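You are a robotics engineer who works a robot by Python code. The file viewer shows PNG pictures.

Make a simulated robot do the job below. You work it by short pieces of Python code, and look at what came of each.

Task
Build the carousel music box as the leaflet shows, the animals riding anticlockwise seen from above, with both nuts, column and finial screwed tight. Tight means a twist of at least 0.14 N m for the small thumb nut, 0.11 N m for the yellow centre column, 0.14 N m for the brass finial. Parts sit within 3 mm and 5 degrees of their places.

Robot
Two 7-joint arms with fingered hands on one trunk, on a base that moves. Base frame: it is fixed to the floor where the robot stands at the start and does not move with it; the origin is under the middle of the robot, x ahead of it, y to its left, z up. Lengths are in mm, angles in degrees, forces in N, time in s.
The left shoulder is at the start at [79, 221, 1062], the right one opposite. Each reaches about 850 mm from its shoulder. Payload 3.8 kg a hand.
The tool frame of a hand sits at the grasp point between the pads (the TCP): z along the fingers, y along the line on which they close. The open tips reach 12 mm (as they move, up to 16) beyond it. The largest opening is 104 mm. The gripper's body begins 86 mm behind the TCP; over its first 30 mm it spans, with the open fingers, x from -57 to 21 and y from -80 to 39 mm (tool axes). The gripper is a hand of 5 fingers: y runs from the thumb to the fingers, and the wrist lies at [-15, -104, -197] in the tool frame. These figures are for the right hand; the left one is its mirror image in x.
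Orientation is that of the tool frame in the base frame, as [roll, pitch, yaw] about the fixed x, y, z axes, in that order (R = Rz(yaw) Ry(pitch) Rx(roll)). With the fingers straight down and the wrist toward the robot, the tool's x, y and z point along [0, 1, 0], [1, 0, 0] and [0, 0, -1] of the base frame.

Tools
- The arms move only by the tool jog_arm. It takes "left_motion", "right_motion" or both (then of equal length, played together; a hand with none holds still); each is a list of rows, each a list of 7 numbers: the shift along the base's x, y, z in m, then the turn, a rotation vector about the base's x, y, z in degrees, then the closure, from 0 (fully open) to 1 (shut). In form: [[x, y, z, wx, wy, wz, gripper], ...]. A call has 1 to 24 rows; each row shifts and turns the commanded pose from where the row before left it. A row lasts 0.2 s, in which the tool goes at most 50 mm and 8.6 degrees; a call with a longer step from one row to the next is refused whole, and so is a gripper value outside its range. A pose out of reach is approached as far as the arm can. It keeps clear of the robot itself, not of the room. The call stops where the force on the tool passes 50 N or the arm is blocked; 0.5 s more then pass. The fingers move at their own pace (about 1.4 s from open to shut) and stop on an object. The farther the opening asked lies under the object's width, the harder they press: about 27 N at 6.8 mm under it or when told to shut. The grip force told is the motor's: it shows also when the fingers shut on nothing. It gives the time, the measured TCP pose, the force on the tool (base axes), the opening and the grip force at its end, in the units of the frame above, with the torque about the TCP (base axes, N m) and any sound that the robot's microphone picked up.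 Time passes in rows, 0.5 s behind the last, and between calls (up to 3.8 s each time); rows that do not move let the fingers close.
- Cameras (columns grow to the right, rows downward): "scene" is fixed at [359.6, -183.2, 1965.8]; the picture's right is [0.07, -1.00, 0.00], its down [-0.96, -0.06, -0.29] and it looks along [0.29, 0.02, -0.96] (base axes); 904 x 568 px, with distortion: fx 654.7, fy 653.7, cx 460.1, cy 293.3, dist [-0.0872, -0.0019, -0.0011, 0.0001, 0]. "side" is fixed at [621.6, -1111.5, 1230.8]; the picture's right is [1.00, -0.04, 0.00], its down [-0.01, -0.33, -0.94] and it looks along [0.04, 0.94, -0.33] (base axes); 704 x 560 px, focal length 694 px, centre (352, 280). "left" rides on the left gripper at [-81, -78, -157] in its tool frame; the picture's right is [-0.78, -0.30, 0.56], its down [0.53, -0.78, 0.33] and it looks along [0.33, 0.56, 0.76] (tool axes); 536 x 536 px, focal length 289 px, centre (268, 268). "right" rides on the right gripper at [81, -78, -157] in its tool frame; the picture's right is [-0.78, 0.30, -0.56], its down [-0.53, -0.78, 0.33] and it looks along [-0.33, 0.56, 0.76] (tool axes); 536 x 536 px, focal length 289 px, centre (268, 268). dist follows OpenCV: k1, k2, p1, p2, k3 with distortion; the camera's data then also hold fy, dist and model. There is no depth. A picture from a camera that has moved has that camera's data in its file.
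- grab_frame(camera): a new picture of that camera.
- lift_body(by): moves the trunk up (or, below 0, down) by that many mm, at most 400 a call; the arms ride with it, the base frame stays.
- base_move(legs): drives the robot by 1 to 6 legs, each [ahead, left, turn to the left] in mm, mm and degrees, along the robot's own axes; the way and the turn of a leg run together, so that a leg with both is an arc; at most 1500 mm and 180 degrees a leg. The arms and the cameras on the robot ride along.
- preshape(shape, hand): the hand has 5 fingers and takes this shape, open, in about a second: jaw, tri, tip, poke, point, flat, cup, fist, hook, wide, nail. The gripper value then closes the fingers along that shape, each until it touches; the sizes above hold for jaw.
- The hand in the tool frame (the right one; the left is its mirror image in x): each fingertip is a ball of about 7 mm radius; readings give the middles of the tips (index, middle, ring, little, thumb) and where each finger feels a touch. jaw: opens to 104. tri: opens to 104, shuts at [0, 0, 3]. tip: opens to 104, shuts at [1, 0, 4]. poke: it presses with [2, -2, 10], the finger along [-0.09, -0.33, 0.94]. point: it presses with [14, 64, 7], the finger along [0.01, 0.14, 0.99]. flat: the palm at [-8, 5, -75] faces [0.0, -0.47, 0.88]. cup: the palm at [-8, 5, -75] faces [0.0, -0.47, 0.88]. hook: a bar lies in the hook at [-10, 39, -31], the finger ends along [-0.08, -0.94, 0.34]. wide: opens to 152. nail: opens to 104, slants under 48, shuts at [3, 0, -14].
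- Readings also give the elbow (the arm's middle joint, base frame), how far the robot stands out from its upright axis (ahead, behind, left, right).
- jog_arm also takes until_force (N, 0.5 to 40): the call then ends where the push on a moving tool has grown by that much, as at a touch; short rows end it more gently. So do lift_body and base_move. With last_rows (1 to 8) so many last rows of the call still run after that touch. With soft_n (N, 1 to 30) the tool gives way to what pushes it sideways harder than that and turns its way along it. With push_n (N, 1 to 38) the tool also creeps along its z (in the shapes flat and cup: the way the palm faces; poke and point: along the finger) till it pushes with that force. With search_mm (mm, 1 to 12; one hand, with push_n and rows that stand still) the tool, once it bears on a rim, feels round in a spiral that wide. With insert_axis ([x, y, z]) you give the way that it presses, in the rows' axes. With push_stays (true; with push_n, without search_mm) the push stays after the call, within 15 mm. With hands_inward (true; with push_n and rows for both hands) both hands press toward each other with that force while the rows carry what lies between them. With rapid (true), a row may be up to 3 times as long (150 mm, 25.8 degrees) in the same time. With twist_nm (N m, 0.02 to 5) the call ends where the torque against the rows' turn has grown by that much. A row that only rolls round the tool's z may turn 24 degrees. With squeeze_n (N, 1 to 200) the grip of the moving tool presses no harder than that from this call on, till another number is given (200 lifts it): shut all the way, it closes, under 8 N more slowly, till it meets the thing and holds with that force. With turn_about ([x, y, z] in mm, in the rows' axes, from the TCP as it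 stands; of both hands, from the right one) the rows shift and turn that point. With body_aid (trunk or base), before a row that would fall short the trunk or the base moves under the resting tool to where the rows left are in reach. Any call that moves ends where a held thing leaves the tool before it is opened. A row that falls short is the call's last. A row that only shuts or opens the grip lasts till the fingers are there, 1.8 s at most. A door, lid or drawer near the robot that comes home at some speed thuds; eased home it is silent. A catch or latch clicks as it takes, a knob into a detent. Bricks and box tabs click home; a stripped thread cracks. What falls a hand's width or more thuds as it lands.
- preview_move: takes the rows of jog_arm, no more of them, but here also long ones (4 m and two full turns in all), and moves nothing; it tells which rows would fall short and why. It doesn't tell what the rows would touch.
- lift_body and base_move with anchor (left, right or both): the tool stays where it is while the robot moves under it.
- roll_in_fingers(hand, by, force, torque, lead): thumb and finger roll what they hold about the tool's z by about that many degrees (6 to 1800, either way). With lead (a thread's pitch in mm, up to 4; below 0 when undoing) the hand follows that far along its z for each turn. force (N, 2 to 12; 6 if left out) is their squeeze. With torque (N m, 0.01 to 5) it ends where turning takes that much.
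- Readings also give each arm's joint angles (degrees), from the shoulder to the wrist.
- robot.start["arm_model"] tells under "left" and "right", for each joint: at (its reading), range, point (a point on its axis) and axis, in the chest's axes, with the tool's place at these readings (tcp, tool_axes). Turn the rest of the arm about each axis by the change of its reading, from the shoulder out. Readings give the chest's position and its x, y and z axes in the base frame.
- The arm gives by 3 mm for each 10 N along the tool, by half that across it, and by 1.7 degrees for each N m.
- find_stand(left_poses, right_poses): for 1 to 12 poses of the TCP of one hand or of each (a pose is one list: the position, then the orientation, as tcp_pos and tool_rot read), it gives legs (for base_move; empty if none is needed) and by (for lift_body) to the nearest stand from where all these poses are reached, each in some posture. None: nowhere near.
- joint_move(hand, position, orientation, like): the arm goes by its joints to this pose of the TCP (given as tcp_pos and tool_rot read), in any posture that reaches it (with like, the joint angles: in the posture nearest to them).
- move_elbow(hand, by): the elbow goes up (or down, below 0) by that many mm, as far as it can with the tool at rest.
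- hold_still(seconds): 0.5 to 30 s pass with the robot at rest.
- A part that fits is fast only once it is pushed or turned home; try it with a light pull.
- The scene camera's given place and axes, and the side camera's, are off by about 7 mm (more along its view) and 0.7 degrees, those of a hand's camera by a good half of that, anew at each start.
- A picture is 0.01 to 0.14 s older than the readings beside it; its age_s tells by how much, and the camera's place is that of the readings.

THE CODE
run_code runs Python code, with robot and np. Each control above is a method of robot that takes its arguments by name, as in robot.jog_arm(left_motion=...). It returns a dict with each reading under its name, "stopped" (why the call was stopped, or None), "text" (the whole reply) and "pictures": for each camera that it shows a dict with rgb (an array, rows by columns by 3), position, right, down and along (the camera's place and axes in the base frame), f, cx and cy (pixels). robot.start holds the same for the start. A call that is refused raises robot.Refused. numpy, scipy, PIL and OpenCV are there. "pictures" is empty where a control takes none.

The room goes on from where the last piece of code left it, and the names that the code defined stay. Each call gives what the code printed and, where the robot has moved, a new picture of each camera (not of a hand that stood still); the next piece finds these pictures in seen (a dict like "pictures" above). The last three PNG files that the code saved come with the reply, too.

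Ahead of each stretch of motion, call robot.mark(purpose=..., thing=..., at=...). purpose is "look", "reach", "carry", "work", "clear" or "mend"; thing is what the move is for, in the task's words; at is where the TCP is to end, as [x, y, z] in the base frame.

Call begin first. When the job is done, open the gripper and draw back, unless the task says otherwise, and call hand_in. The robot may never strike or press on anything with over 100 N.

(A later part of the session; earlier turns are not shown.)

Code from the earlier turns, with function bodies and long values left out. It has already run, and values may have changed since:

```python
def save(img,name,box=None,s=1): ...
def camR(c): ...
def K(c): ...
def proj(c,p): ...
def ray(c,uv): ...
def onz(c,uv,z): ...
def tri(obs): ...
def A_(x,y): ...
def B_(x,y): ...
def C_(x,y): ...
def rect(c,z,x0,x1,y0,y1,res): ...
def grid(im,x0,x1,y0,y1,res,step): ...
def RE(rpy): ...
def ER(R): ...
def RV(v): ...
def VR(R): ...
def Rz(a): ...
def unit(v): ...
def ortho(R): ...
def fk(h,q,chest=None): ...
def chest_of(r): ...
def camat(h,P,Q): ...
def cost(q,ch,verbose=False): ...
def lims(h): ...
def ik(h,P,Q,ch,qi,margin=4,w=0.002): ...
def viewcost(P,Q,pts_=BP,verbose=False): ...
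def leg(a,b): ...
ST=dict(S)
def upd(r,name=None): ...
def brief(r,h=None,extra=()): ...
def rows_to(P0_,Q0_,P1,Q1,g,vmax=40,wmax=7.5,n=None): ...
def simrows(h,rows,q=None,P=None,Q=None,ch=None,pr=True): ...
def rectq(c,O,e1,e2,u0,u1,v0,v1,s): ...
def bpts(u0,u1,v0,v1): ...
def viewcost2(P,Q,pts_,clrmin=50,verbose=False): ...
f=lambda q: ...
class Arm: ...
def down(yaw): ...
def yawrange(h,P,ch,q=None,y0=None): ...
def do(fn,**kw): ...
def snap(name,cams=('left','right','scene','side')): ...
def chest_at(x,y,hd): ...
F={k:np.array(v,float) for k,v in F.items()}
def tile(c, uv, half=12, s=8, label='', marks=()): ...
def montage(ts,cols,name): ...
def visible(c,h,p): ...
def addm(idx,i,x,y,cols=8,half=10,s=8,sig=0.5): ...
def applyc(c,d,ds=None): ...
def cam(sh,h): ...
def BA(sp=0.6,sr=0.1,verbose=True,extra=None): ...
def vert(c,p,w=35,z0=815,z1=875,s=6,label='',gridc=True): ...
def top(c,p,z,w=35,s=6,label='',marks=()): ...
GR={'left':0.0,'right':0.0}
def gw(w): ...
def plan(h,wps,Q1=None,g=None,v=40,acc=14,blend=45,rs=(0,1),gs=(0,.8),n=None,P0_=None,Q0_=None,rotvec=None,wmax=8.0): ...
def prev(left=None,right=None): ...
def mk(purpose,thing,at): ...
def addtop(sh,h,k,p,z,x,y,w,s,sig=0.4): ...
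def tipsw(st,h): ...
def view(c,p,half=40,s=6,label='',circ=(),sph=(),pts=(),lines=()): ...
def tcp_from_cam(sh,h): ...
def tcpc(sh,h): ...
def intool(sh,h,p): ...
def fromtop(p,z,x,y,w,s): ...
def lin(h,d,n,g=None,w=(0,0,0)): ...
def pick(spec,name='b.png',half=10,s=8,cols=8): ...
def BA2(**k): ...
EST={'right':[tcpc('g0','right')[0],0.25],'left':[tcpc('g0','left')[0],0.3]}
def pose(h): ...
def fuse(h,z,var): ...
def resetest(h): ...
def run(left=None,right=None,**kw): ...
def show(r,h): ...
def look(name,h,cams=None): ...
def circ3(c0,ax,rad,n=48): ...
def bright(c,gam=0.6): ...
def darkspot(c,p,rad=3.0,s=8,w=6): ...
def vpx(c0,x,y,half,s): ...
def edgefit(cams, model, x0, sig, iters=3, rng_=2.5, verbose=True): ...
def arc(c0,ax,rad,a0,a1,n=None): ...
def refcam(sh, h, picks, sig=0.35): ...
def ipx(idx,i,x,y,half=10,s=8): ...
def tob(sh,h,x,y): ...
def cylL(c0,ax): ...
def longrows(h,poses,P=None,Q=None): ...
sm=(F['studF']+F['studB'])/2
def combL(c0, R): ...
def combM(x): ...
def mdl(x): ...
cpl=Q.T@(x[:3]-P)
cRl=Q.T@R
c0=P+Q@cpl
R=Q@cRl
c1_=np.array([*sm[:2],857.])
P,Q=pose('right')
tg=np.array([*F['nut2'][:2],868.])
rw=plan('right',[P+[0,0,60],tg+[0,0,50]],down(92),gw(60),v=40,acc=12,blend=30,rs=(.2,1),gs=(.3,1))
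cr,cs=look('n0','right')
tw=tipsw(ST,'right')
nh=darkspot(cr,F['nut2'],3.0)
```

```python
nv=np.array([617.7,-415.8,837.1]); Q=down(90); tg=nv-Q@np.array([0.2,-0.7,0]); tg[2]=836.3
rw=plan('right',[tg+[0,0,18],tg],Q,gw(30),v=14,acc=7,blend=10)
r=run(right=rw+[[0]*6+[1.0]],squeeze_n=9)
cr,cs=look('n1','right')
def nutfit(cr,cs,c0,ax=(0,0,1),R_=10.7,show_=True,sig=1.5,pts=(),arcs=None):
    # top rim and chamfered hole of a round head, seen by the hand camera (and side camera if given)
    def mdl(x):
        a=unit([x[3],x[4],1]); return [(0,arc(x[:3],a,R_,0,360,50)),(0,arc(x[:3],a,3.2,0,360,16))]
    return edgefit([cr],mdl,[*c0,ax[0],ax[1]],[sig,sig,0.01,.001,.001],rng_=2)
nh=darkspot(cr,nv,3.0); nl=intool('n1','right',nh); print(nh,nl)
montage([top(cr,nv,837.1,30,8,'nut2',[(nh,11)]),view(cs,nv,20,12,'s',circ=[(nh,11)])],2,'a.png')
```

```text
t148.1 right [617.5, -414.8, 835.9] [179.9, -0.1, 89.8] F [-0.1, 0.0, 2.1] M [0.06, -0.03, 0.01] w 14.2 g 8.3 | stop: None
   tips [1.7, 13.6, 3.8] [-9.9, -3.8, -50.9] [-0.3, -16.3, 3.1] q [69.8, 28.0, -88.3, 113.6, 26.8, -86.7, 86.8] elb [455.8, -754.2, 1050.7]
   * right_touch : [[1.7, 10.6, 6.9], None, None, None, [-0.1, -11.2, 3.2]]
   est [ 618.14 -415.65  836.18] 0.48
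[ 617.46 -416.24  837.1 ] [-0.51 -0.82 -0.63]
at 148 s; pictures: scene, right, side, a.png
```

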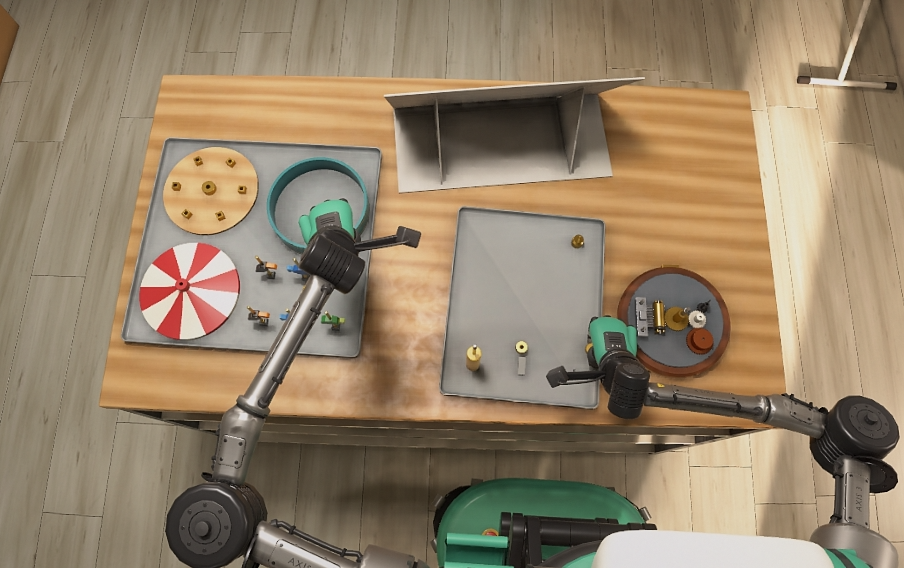

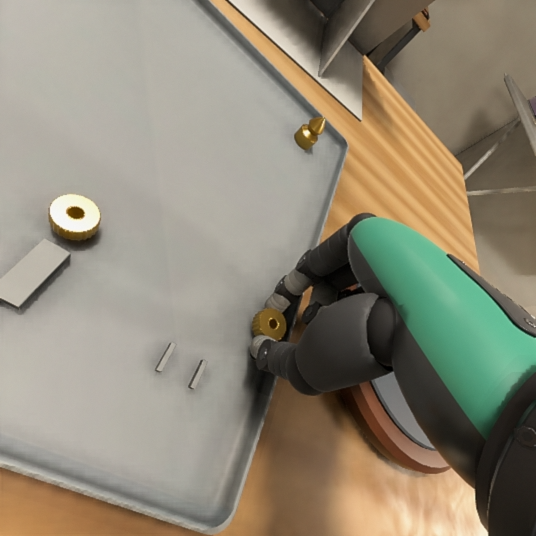

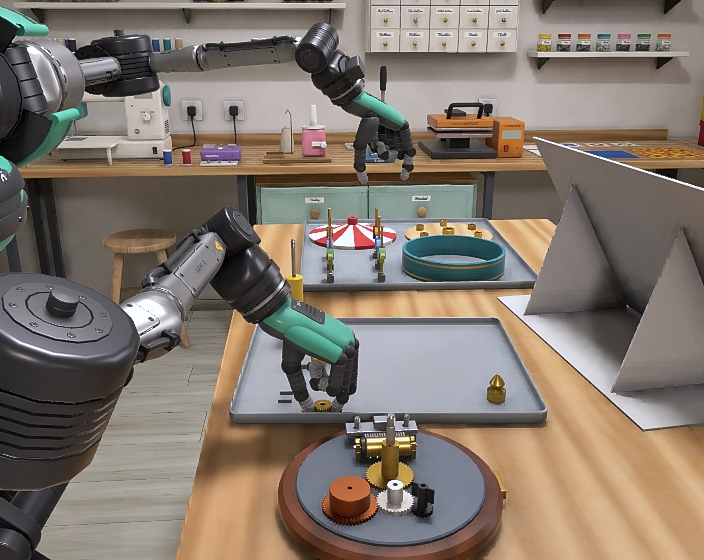

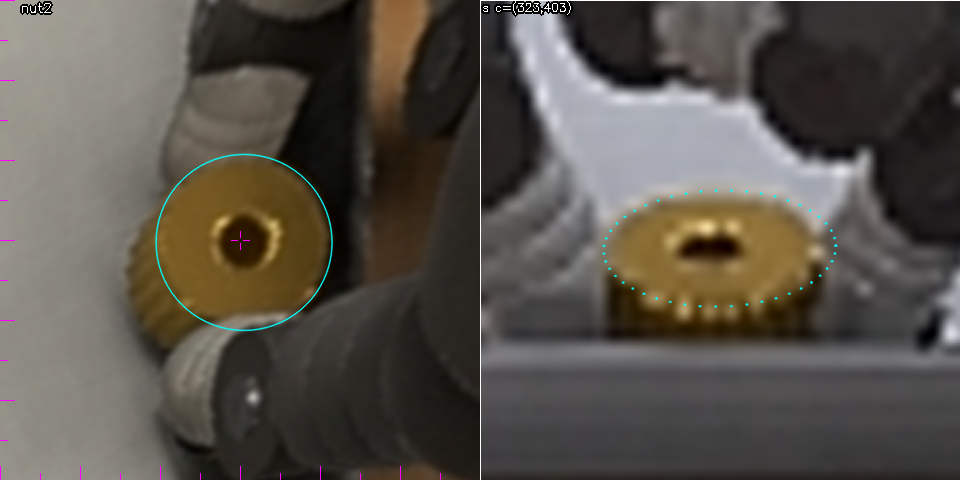

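```python
Q=down(154); tg=F['studB']-Q@np.array([nl[0],nl[1],0]); tg[2]=896
mk('carry','thumb nut',[*tg[:2],882]); P,_=pose('right')
rw=plan('right',[P+[0,0,75],tg+[0,0,25],tg],Q,v=26,acc=9,blend=25,rs=(.1,.9))
if prev(right=rw): r=run(right=rw)
cr,cs=look('n2','right'); P,Q=tcpc('n2','right'); nw=P+Q@nl; print(nw)
def nutL(c0,ax=(0,0,1)): ax=unit(ax); return [circ3(c0,ax,10.6),circ3(c0,ax,3),circ3(c0-ax,ax,11),circ3(c0-10.5*ax,ax,11),circ3(c0-14*ax,ax,8)]
montage([view(bright(cr,.8),nw-[0,0,15],45,8,'r',lines=nutL(nw),pts=[F['studF'],F['studB'],F['shaft']]),view(bright(cs,.8),nw-[0,0,15],30,12,'s',lines=nutL(nw),pts=[F['studF'],F['studB']])],2,'a.png')
IDX=pick([('n2','right',['shaft','whiteT','barT','nut1','studB','studF'])],half=12,s=10,cols=6)
```

```text
every row is in reach
t150.9 right [652.0, -500.7, 895.5] [180.0, 0.2, 153.8] F [0.3, -0.3, 0.3] M [-0.01, 0.02, 0.02] w 14.0 g 8.9 | stop: None
   tips [1.6, 14.5, 4.7] [-7.8, -2.5, -59.7] [-0.3, -16.3, 3.1] q [77.8, 51.8, -81.0, 108.2, 83.5, -51.5, -10.6] elb [410.5, -855.2, 1114.6]
   * right_touch : [[1.4, 10.1, 3.2], None, None, None, [0.2, -10.5, 3.0]]
   est [ 652.08 -500.69  895.68] 0.72
[ 651.96 -501.96  896.3 ]
at 151 s; pictures: scene, right, side, a.png, b.png
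```

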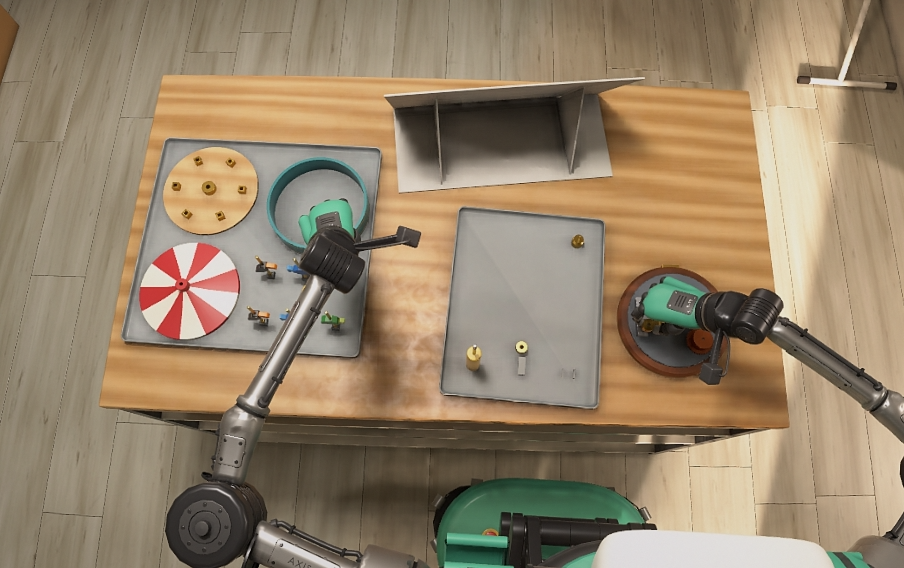

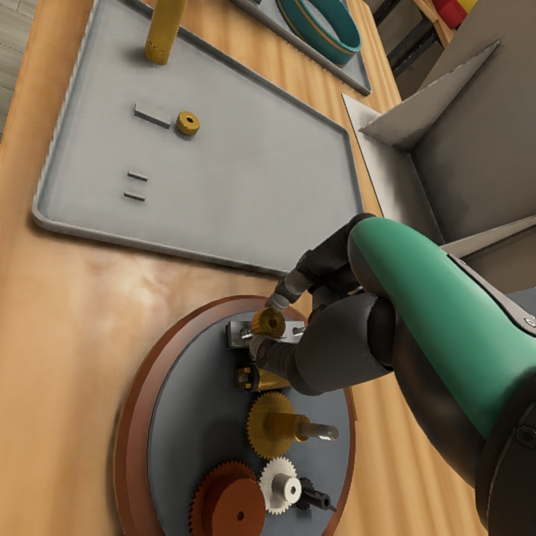

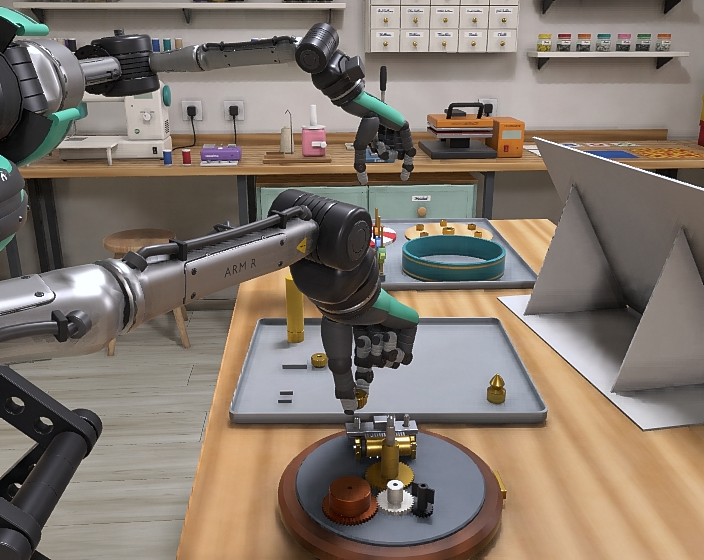

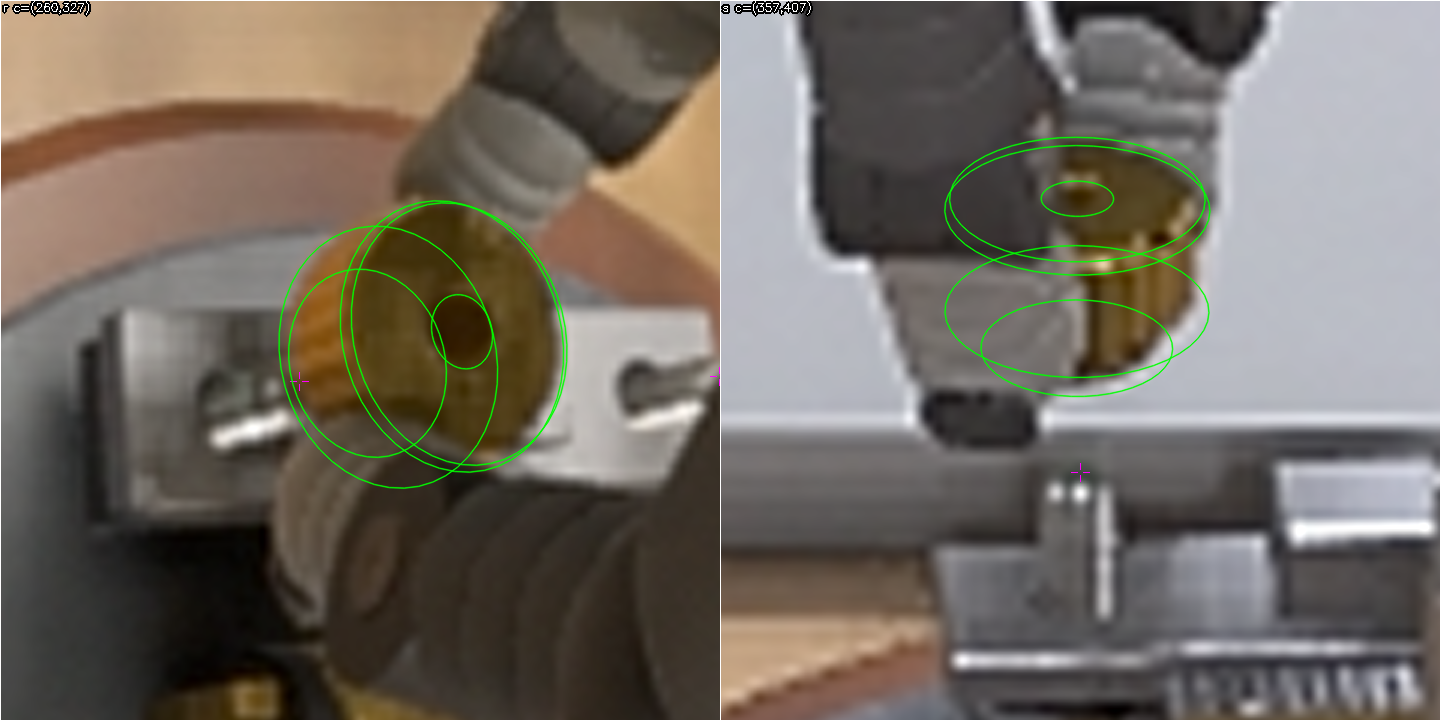

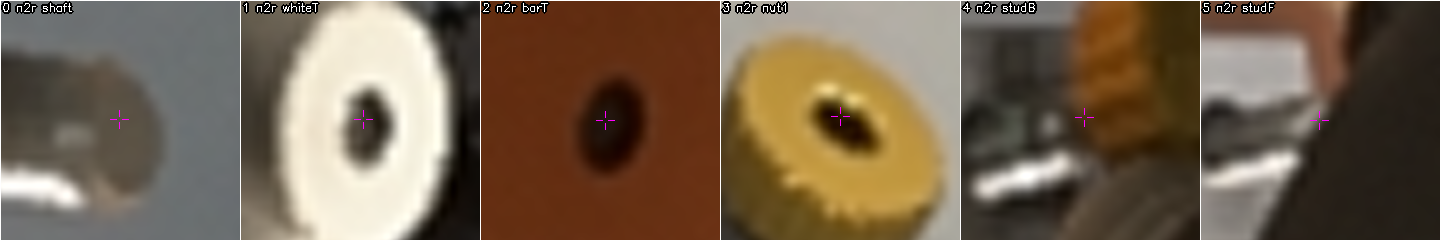

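```python
cr=refcam('n2','right',[(F[IDX[i][2]],ipx(IDX,i,*xy,12,10)) for i,xy in {0:(128,135),1:(368,127),2:(611,126),3:(846,127)}.items()])
nw,e=tri([(cr,vpx((260,327),461,331,45,8)),(cs,vpx((357,407),1078,201,30,12))]); print(nw,e,tcpc('n2','right')[0]+tcpc('n2','right')[1]@nl,F['studB'])
d=F['studB']-nw; d[2]=-4; print(d)
rw=lin('right',d,1)+lin('right',[0,0,-14],6)
r=run(right=rw,until_force=2.5)
cr,cs=look('n3','right'); P,Q=tcpc('n3','right'); nw=P+Q@nl; print(nw)
montage([view(bright(cr,.8),nw-[0,0,10],45,8,'r',lines=nutL(nw),pts=[F['studF'],F['studB'],F['shaft']]),view(bright(cs,.8),nw-[0,0,10],30,12,'s',lines=nutL(nw),pts=[F['studF'],F['studB']])],2,'a.png')
```

```text
refcam shift [-0.5   0.56  0.22  0.    0.03  0.03] res [-0.3 -0.5  0.1  0.1  0.1  0.4  0.1 -0.1]
[ 652.05 -501.1   895.52] [array([ 0.1, -0. ]), array([-0.,  0.])] [ 651.37 -501.33  896.47] [ 652.32 -501.62  870.21]
[ 0.27 -0.52 -4.  ]
t152.6 right [652.5, -499.5, 878.7] [180.0, 0.2, 153.8] F [0.0, -0.4, -0.8] M [-0.02, 0.01, 0.01] w 14.0 g 9.6 | stop: None
   tips [1.6, 14.5, 4.7] [-7.8, -2.5, -59.7] [-0.3, -16.3, 3.1] q [76.1, 51.3, -81.7, 107.2, 82.1, -49.8, -11.1] elb [409.8, -854.5, 1104.3]
   * right_touch : [[0.8, 10.1, 4.1], None, None, None, [-0.1, -10.8, 3.0]]
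   est [ 652.25 -500.9   877.98] 0.5
[ 652.16 -502.2   878.83]
at 153 s; pictures: scene, right, side, a.png
```

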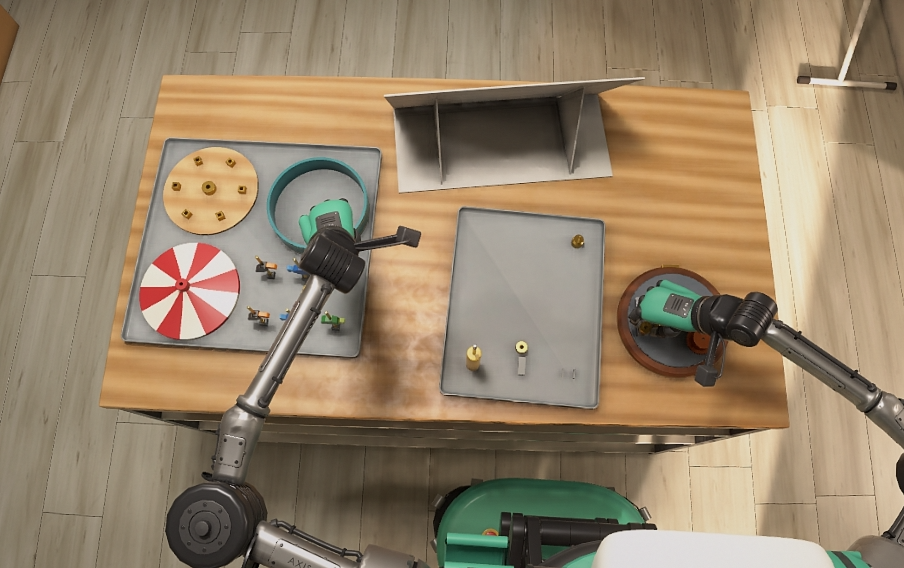

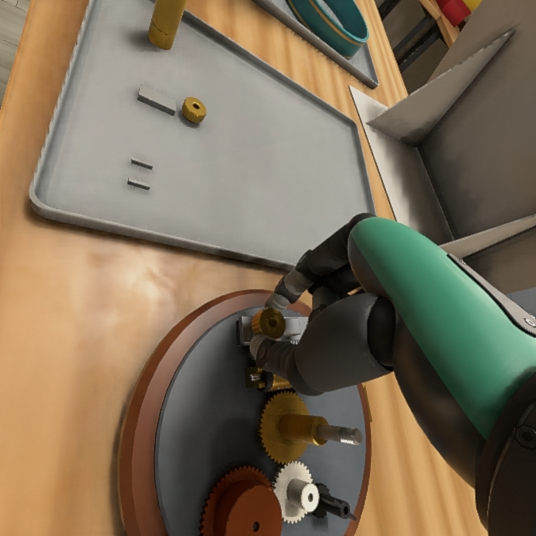

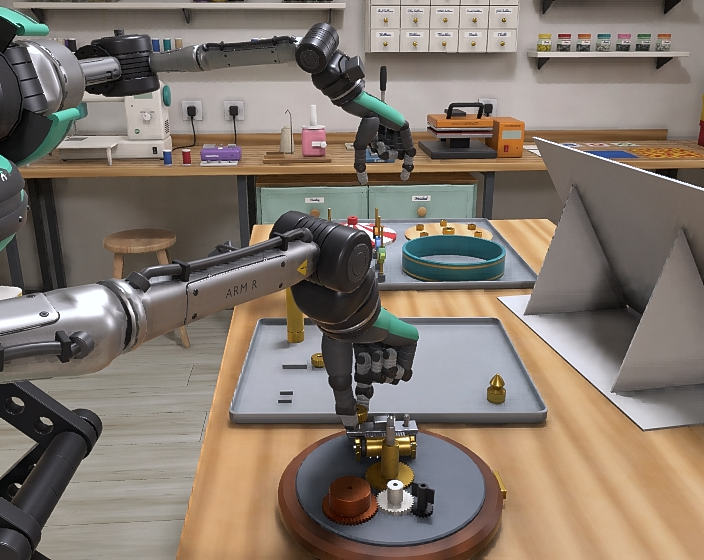

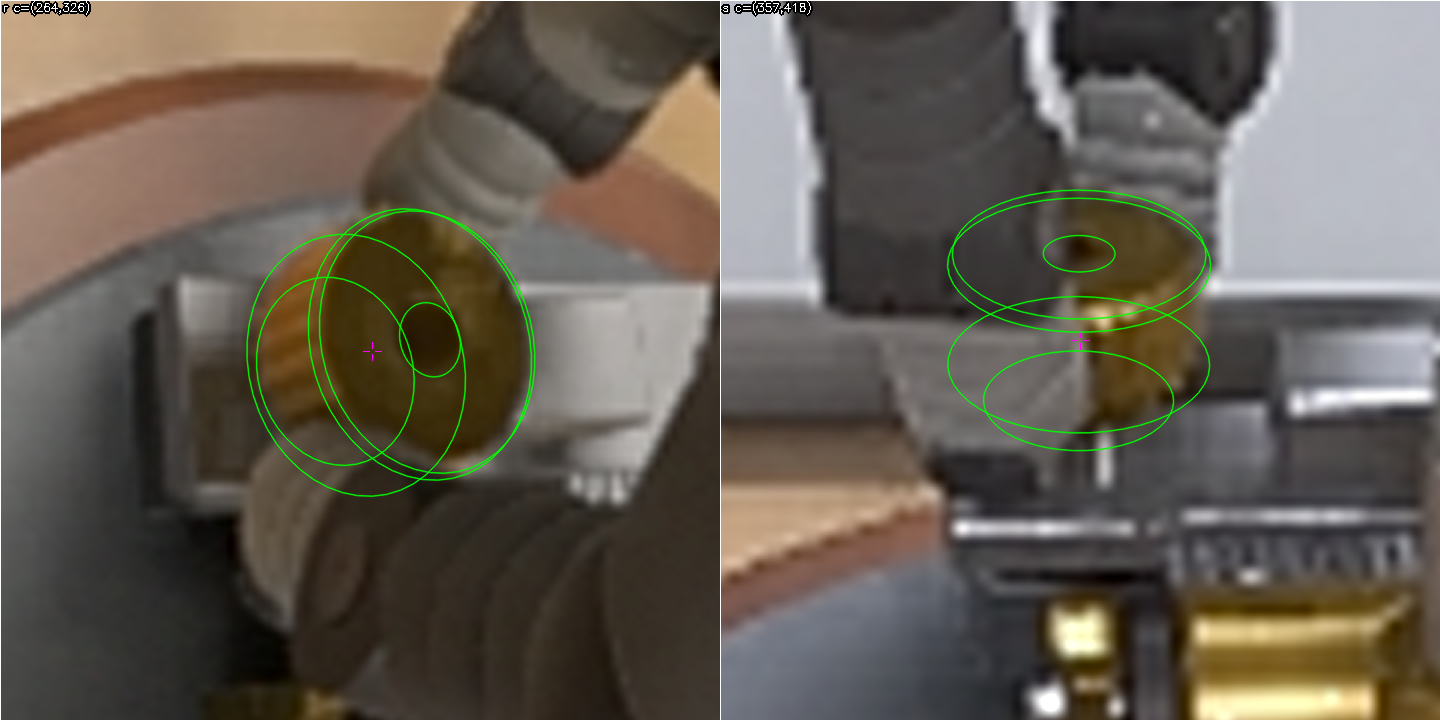

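```python
r=run(right=lin('right',[0,0,-8],6),until_force=2.5)
cr,cs=look('n4','right'); P,Q=tcpc('n4','right'); nw=P+Q@nl; print(nw)
montage([view(bright(cr,.8),nw-[0,0,10],45,8,'r',lines=nutL(nw),pts=[F['studF'],F['studB'],F['shaft']]),view(bright(cs,.8),nw-[0,0,10],30,12,'s',lines=nutL(nw),pts=[F['studF'],F['studB']])],2,'a.png')
```

```text
t154.1 right [653.1, -500.0, 876.9] [180.0, 0.2, 153.8] F [1.4, 1.6, -0.1] M [0.0, -0.04, 0.0] w 14.0 g 9.1 | stop: stopped in row 5 (right hand): the force on the tool changed by as much as was asked; the commanded pose now lies on the row's line, as far along as the tool got
   tips [0.4, 15.0, 3.9] [-7.8, -2.5, -59.7] [-0.3, -16.3, 3.1] q [75.7, 51.3, -81.7, 107.1, 81.8, -49.6, -11.3] elb [407.9, -852.7, 1102.0]
   * right_touch : [[-0.1, 11.2, 3.9], None, None, None, [0.2, -10.2, 2.6]]
   est [ 653.1 -500.   876.9] 0.89
[ 652.78 -501.27  876.81]
at 154 s; pictures: scene, right, side, a.png
```

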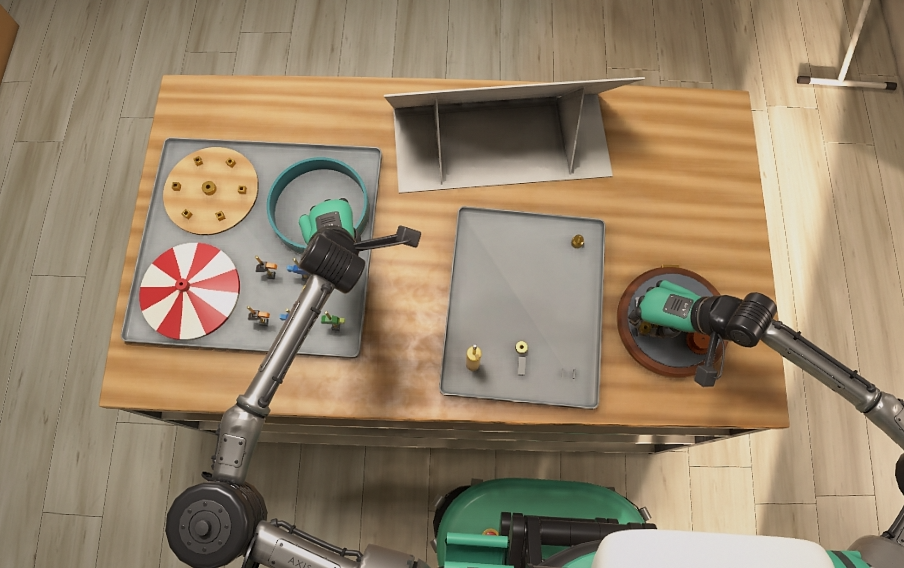

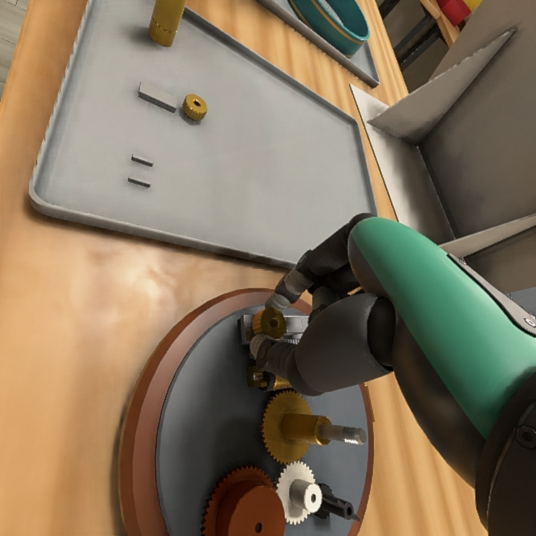

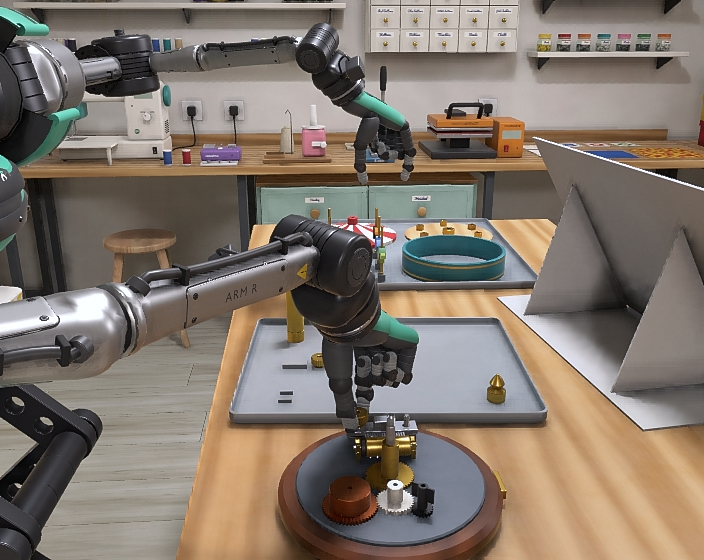

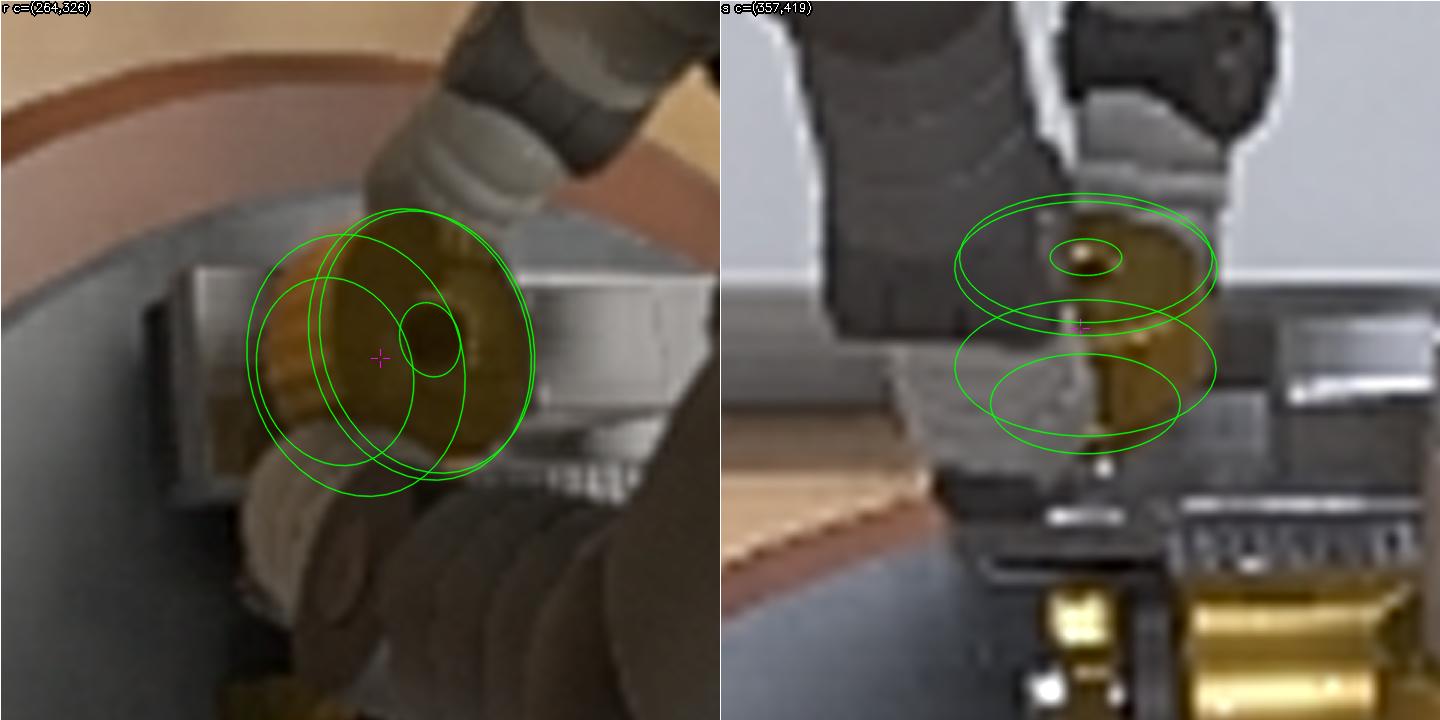

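```python
mk('work','thumb nut',[*F['studB'][:2],871])
r=do('roll_in_fingers',hand='right',by=720,lead=1.0,force=6,torque=0.19); show(r,'right'); resetest('right')
print([l for l in r['text'].split('\n') if not l.startswith(('left','right_','trunk','robot x','stands','chest'))])
cr,cs=look('n5','right'); P,Q=tcpc('n5','right'); nw=np.array([*F['studB'][:2],874.3])
montage([view(bright(cr,.8),nw-[0,0,10],45,8,'r',lines=nutL(nw),pts=[F['studF'],F['studB'],F['shaft']]),view(bright(cs,.8),nw-[0,0,10],30,12,'s',lines=nutL(nw),pts=[F['studF'],F['studB']])],2,'a.png')
```

```text
t190.2 right [651.7, -501.4, 874.0] [180.0, 0.2, 153.8] F [-0.6, 0.4, 0.5] M [-0.02, 0.01, -0.03] w 21.4 g 0.0 | stop: None
   tips [4.2, 19.2, 5.0] [-8.0, -2.9, -51.0] [-3.9, -20.4, 2.9] q [75.5, 51.2, -81.8, 106.9, 81.7, -49.4, -11.4] elb [407.9, -853.6, 1102.8]
   * fingers rolled : 722.0
   * strokes : 18
['time: 190.2', 'fingers rolled: 722.0', 'strokes: 18']
at 190 s; pictures: scene, right, side, a.png
```

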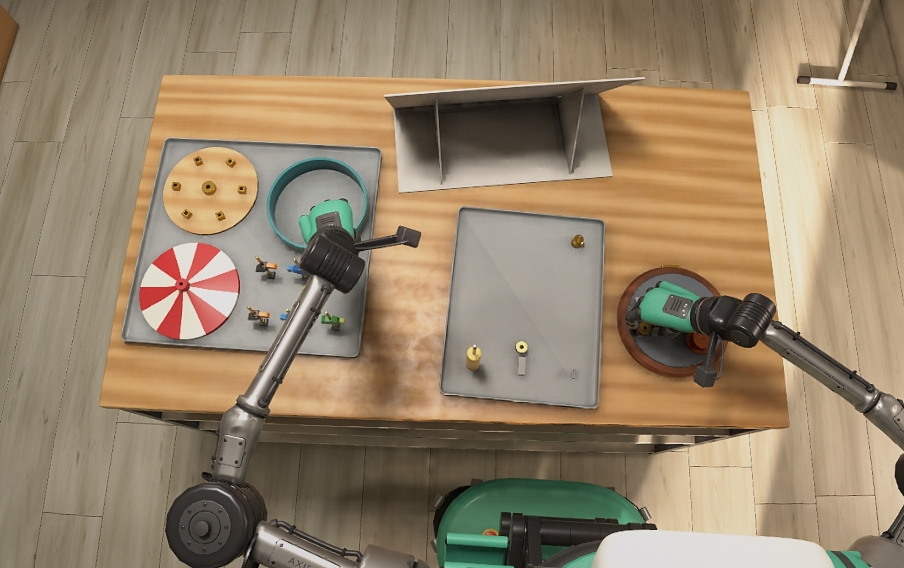

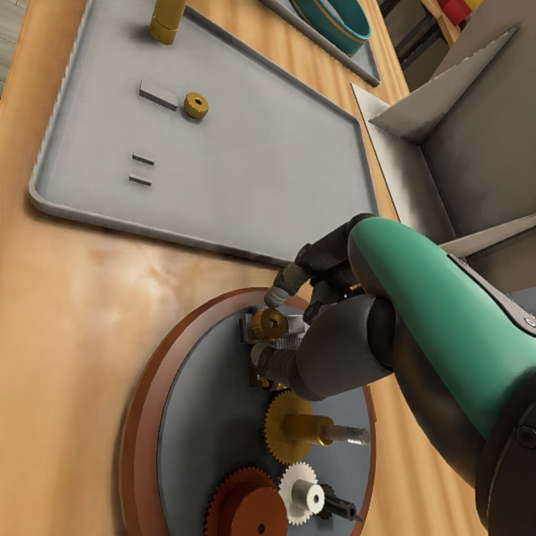

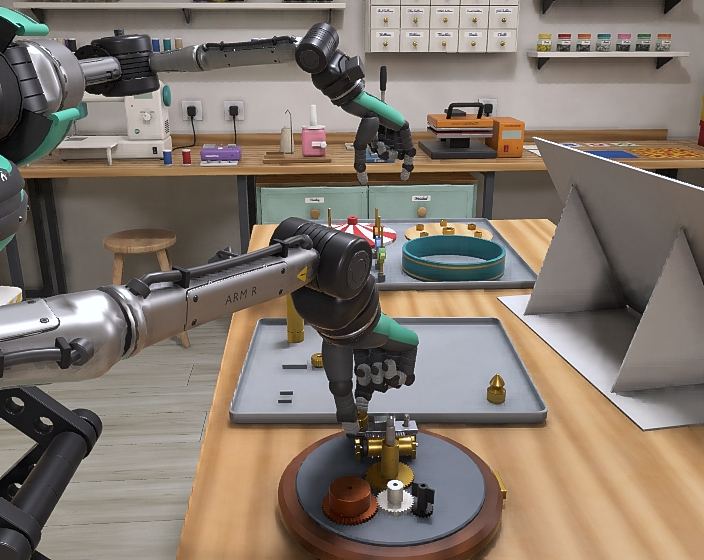

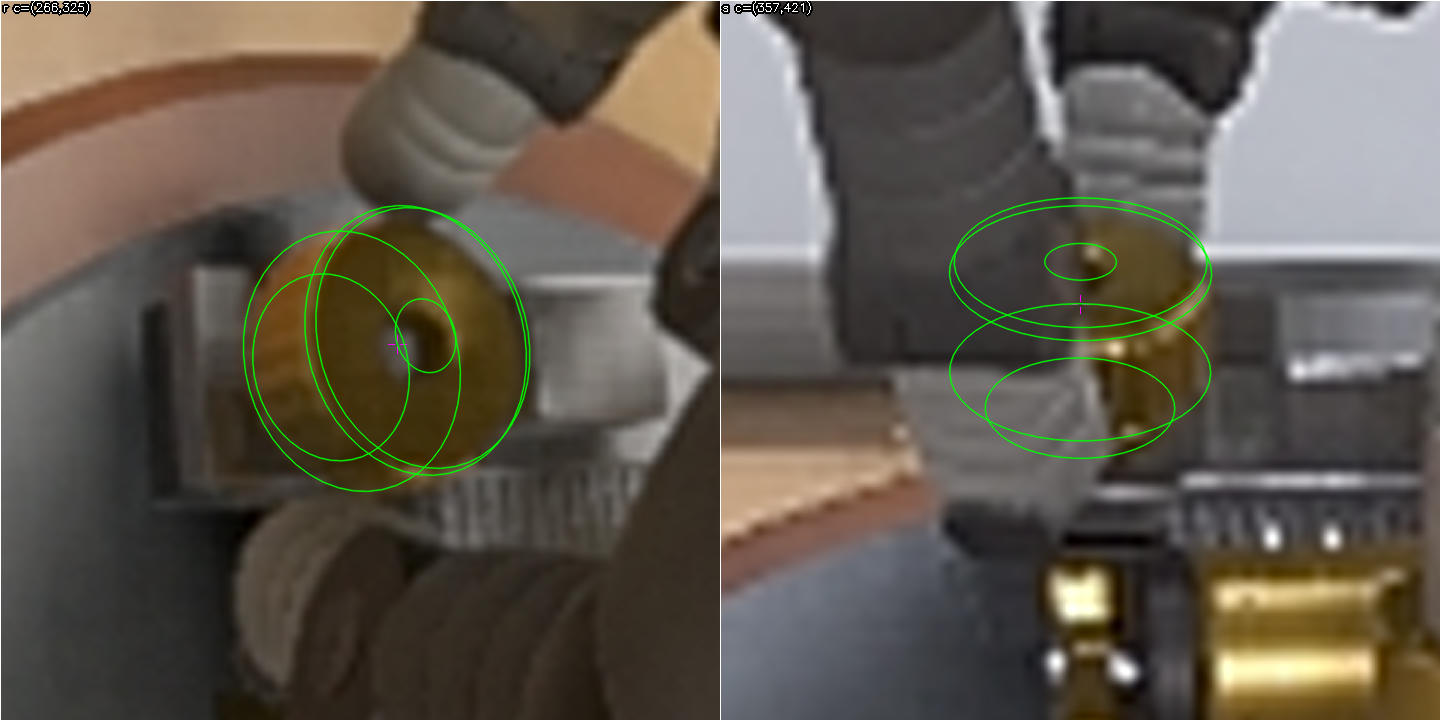

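```python
r=do('roll_in_fingers',hand='right',by=1080,lead=1.0,force=6,torque=0.05); show(r,'right'); resetest('right')
cr,cs=look('n6','right'); nw=np.array([*F['studB'][:2],871.])
montage([view(bright(cr,.8),nw-[0,0,10],45,8,'r',lines=nutL(nw),pts=[F['studF'],F['studB'],F['shaft']]),view(bright(cs,.8),nw-[0,0,10],30,12,'s',lines=nutL(nw),pts=[F['studF'],F['studB']])],2,'a.png')
```

```text
t210.8 right [653.5, -502.1, 872.3] [180.0, 0.2, 153.8] F [0.6, -0.8, 0.1] M [0.01, 0.01, -0.01] w 24.2 g 0.1 | stop: the twist at the wrist rose to the torque asked for
   tips [-0.2, 20.9, 3.8] [-7.4, -4.3, -51.0] [-0.2, -20.7, 2.8] q [75.5, 51.2, -81.8, 106.9, 81.7, -49.3, -11.5] elb [407.9, -853.6, 1102.8]
   * right_mean force : [0.09, -0.19, 0.12]
   * fingers rolled : 338.0
   * strokes : 9
at 211 s; pictures: scene, side, a.png
```

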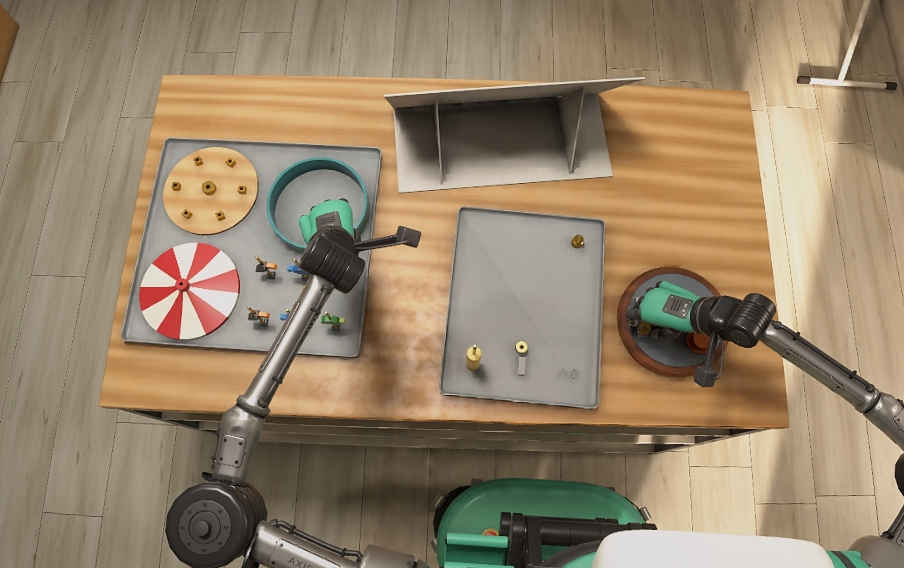

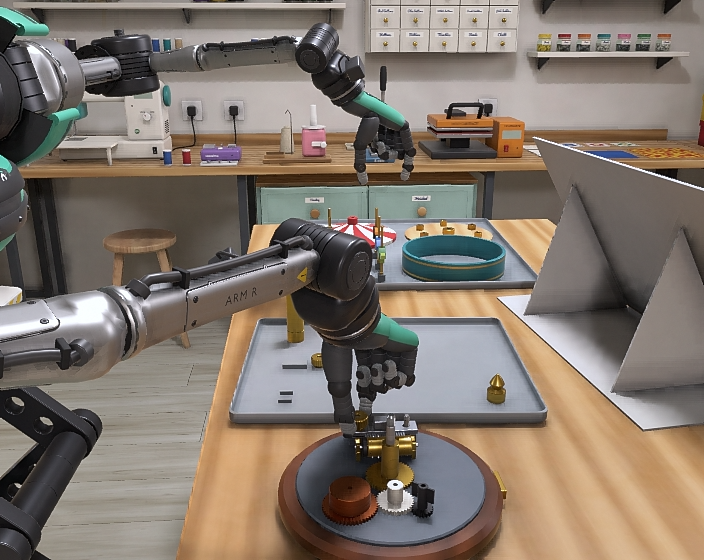

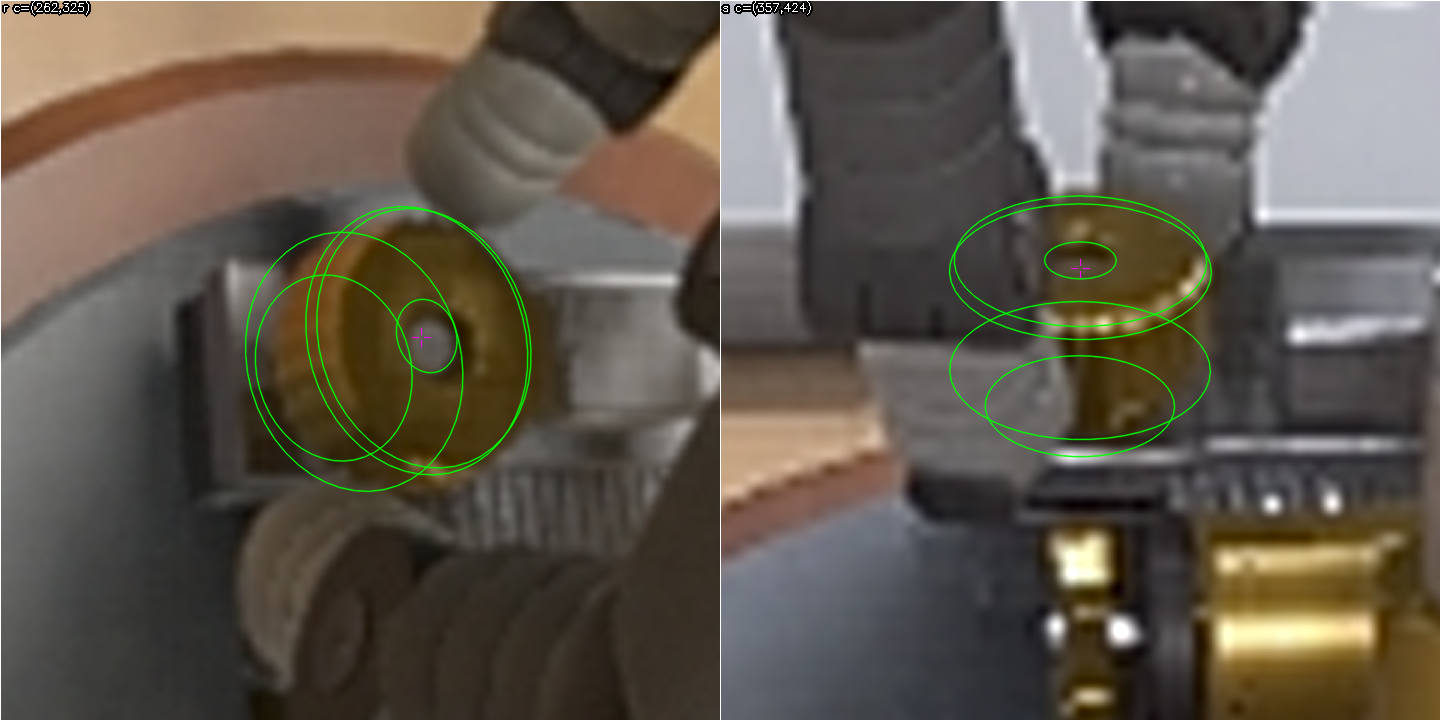

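```python
nw=onz(cr,vpx((262,325),432,346,45,8),871.3); nl2=intool('n6','right',nw); print(nw,nl2,EST['right'])
P,Q=tcpc('n6','right'); Q2=down(172); tg=nw-Q2@np.array([0.2,-0.6,0]); tg[2]=871.6; d=tg-P; print(d)
GR['right']=gw(24.2)
r=run(right=lin('right',d,3,w=VR(Q2@Q.T))+[[0]*6+[1.0]],squeeze_n=22)
r=run(right=lin('right',[0,0,0],16,w=[0,0,-24]),twist_nm=0.18)
def torque(h,n=3):
    m=[ST[h+'_moment'][2]]
    for i in range(n): m.append(do('hold_still',seconds=0.5)[h+'_moment'][2])
    print('Mz',m,round(float(np.mean(m)),3)); return np.mean(m)
torque('right',2)
cr,cs=look('n7','right')
montage([view(bright(cr,.8),nw-[0,0,10],45,8,'r',lines=nutL(nw),pts=[F['studF'],F['studB'],F['shaft']]),view(bright(cs,.8),nw-[0,0,10],30,12,'s',lines=nutL(nw),pts=[F['studF'],F['studB']])],2,'a.png')
```

```text
[ 652.58 -502.54  871.3 ] [-0.22 -0.51  1.1 ] [array([ 652.6 , -501.98,  872.4 ]), 0.4]
[ 0.26  0.01 -0.8 ]
t213.1 right [652.2, -499.9, 872.1] [179.9, -0.2, 172.2] F [0.1, 1.2, -0.9] M [0.03, 0.02, 0.0] w 13.2 g 21.6 | stop: None
   tips [-0.1, 15.1, 4.0] [-7.6, -2.4, -52.5] [-0.3, -14.6, 3.2] q [74.3, 47.4, -78.8, 98.4, 97.5, -56.6, -39.9] elb [421.4, -836.8, 1093.0]
   * right_touch : [[-0.2, 9.8, 3.8], None, None, None, [-0.7, -11.1, 2.7]]
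   est [ 652.6  -501.16  871.8 ] 0.56
t218.3 right [651.8, -499.0, 871.4] [180.0, -0.3, 148.5] F [-4.9, 2.7, 0.1] M [0.03, 0.04, 0.12] w 12.6 g 22.4 | stop: None
   tips [1.4, 13.0, 3.3] [-8.2, -2.2, -59.8] [-0.3, -14.6, 3.2] q [75.0, 51.6, -82.2, 108.7, 76.5, -48.6, -2.7] elb [405.8, -852.0, 1101.0]
   * right_touch : [[0.1, 10.0, 3.3], None, None, None, [-1.3, -10.8, 3.0]]
   est [ 652.31 -500.37  871.65] 0.54
Mz [0.12, 0.14, 0.13] 0.13
at 219 s; pictures: scene, right, side, a.png
```

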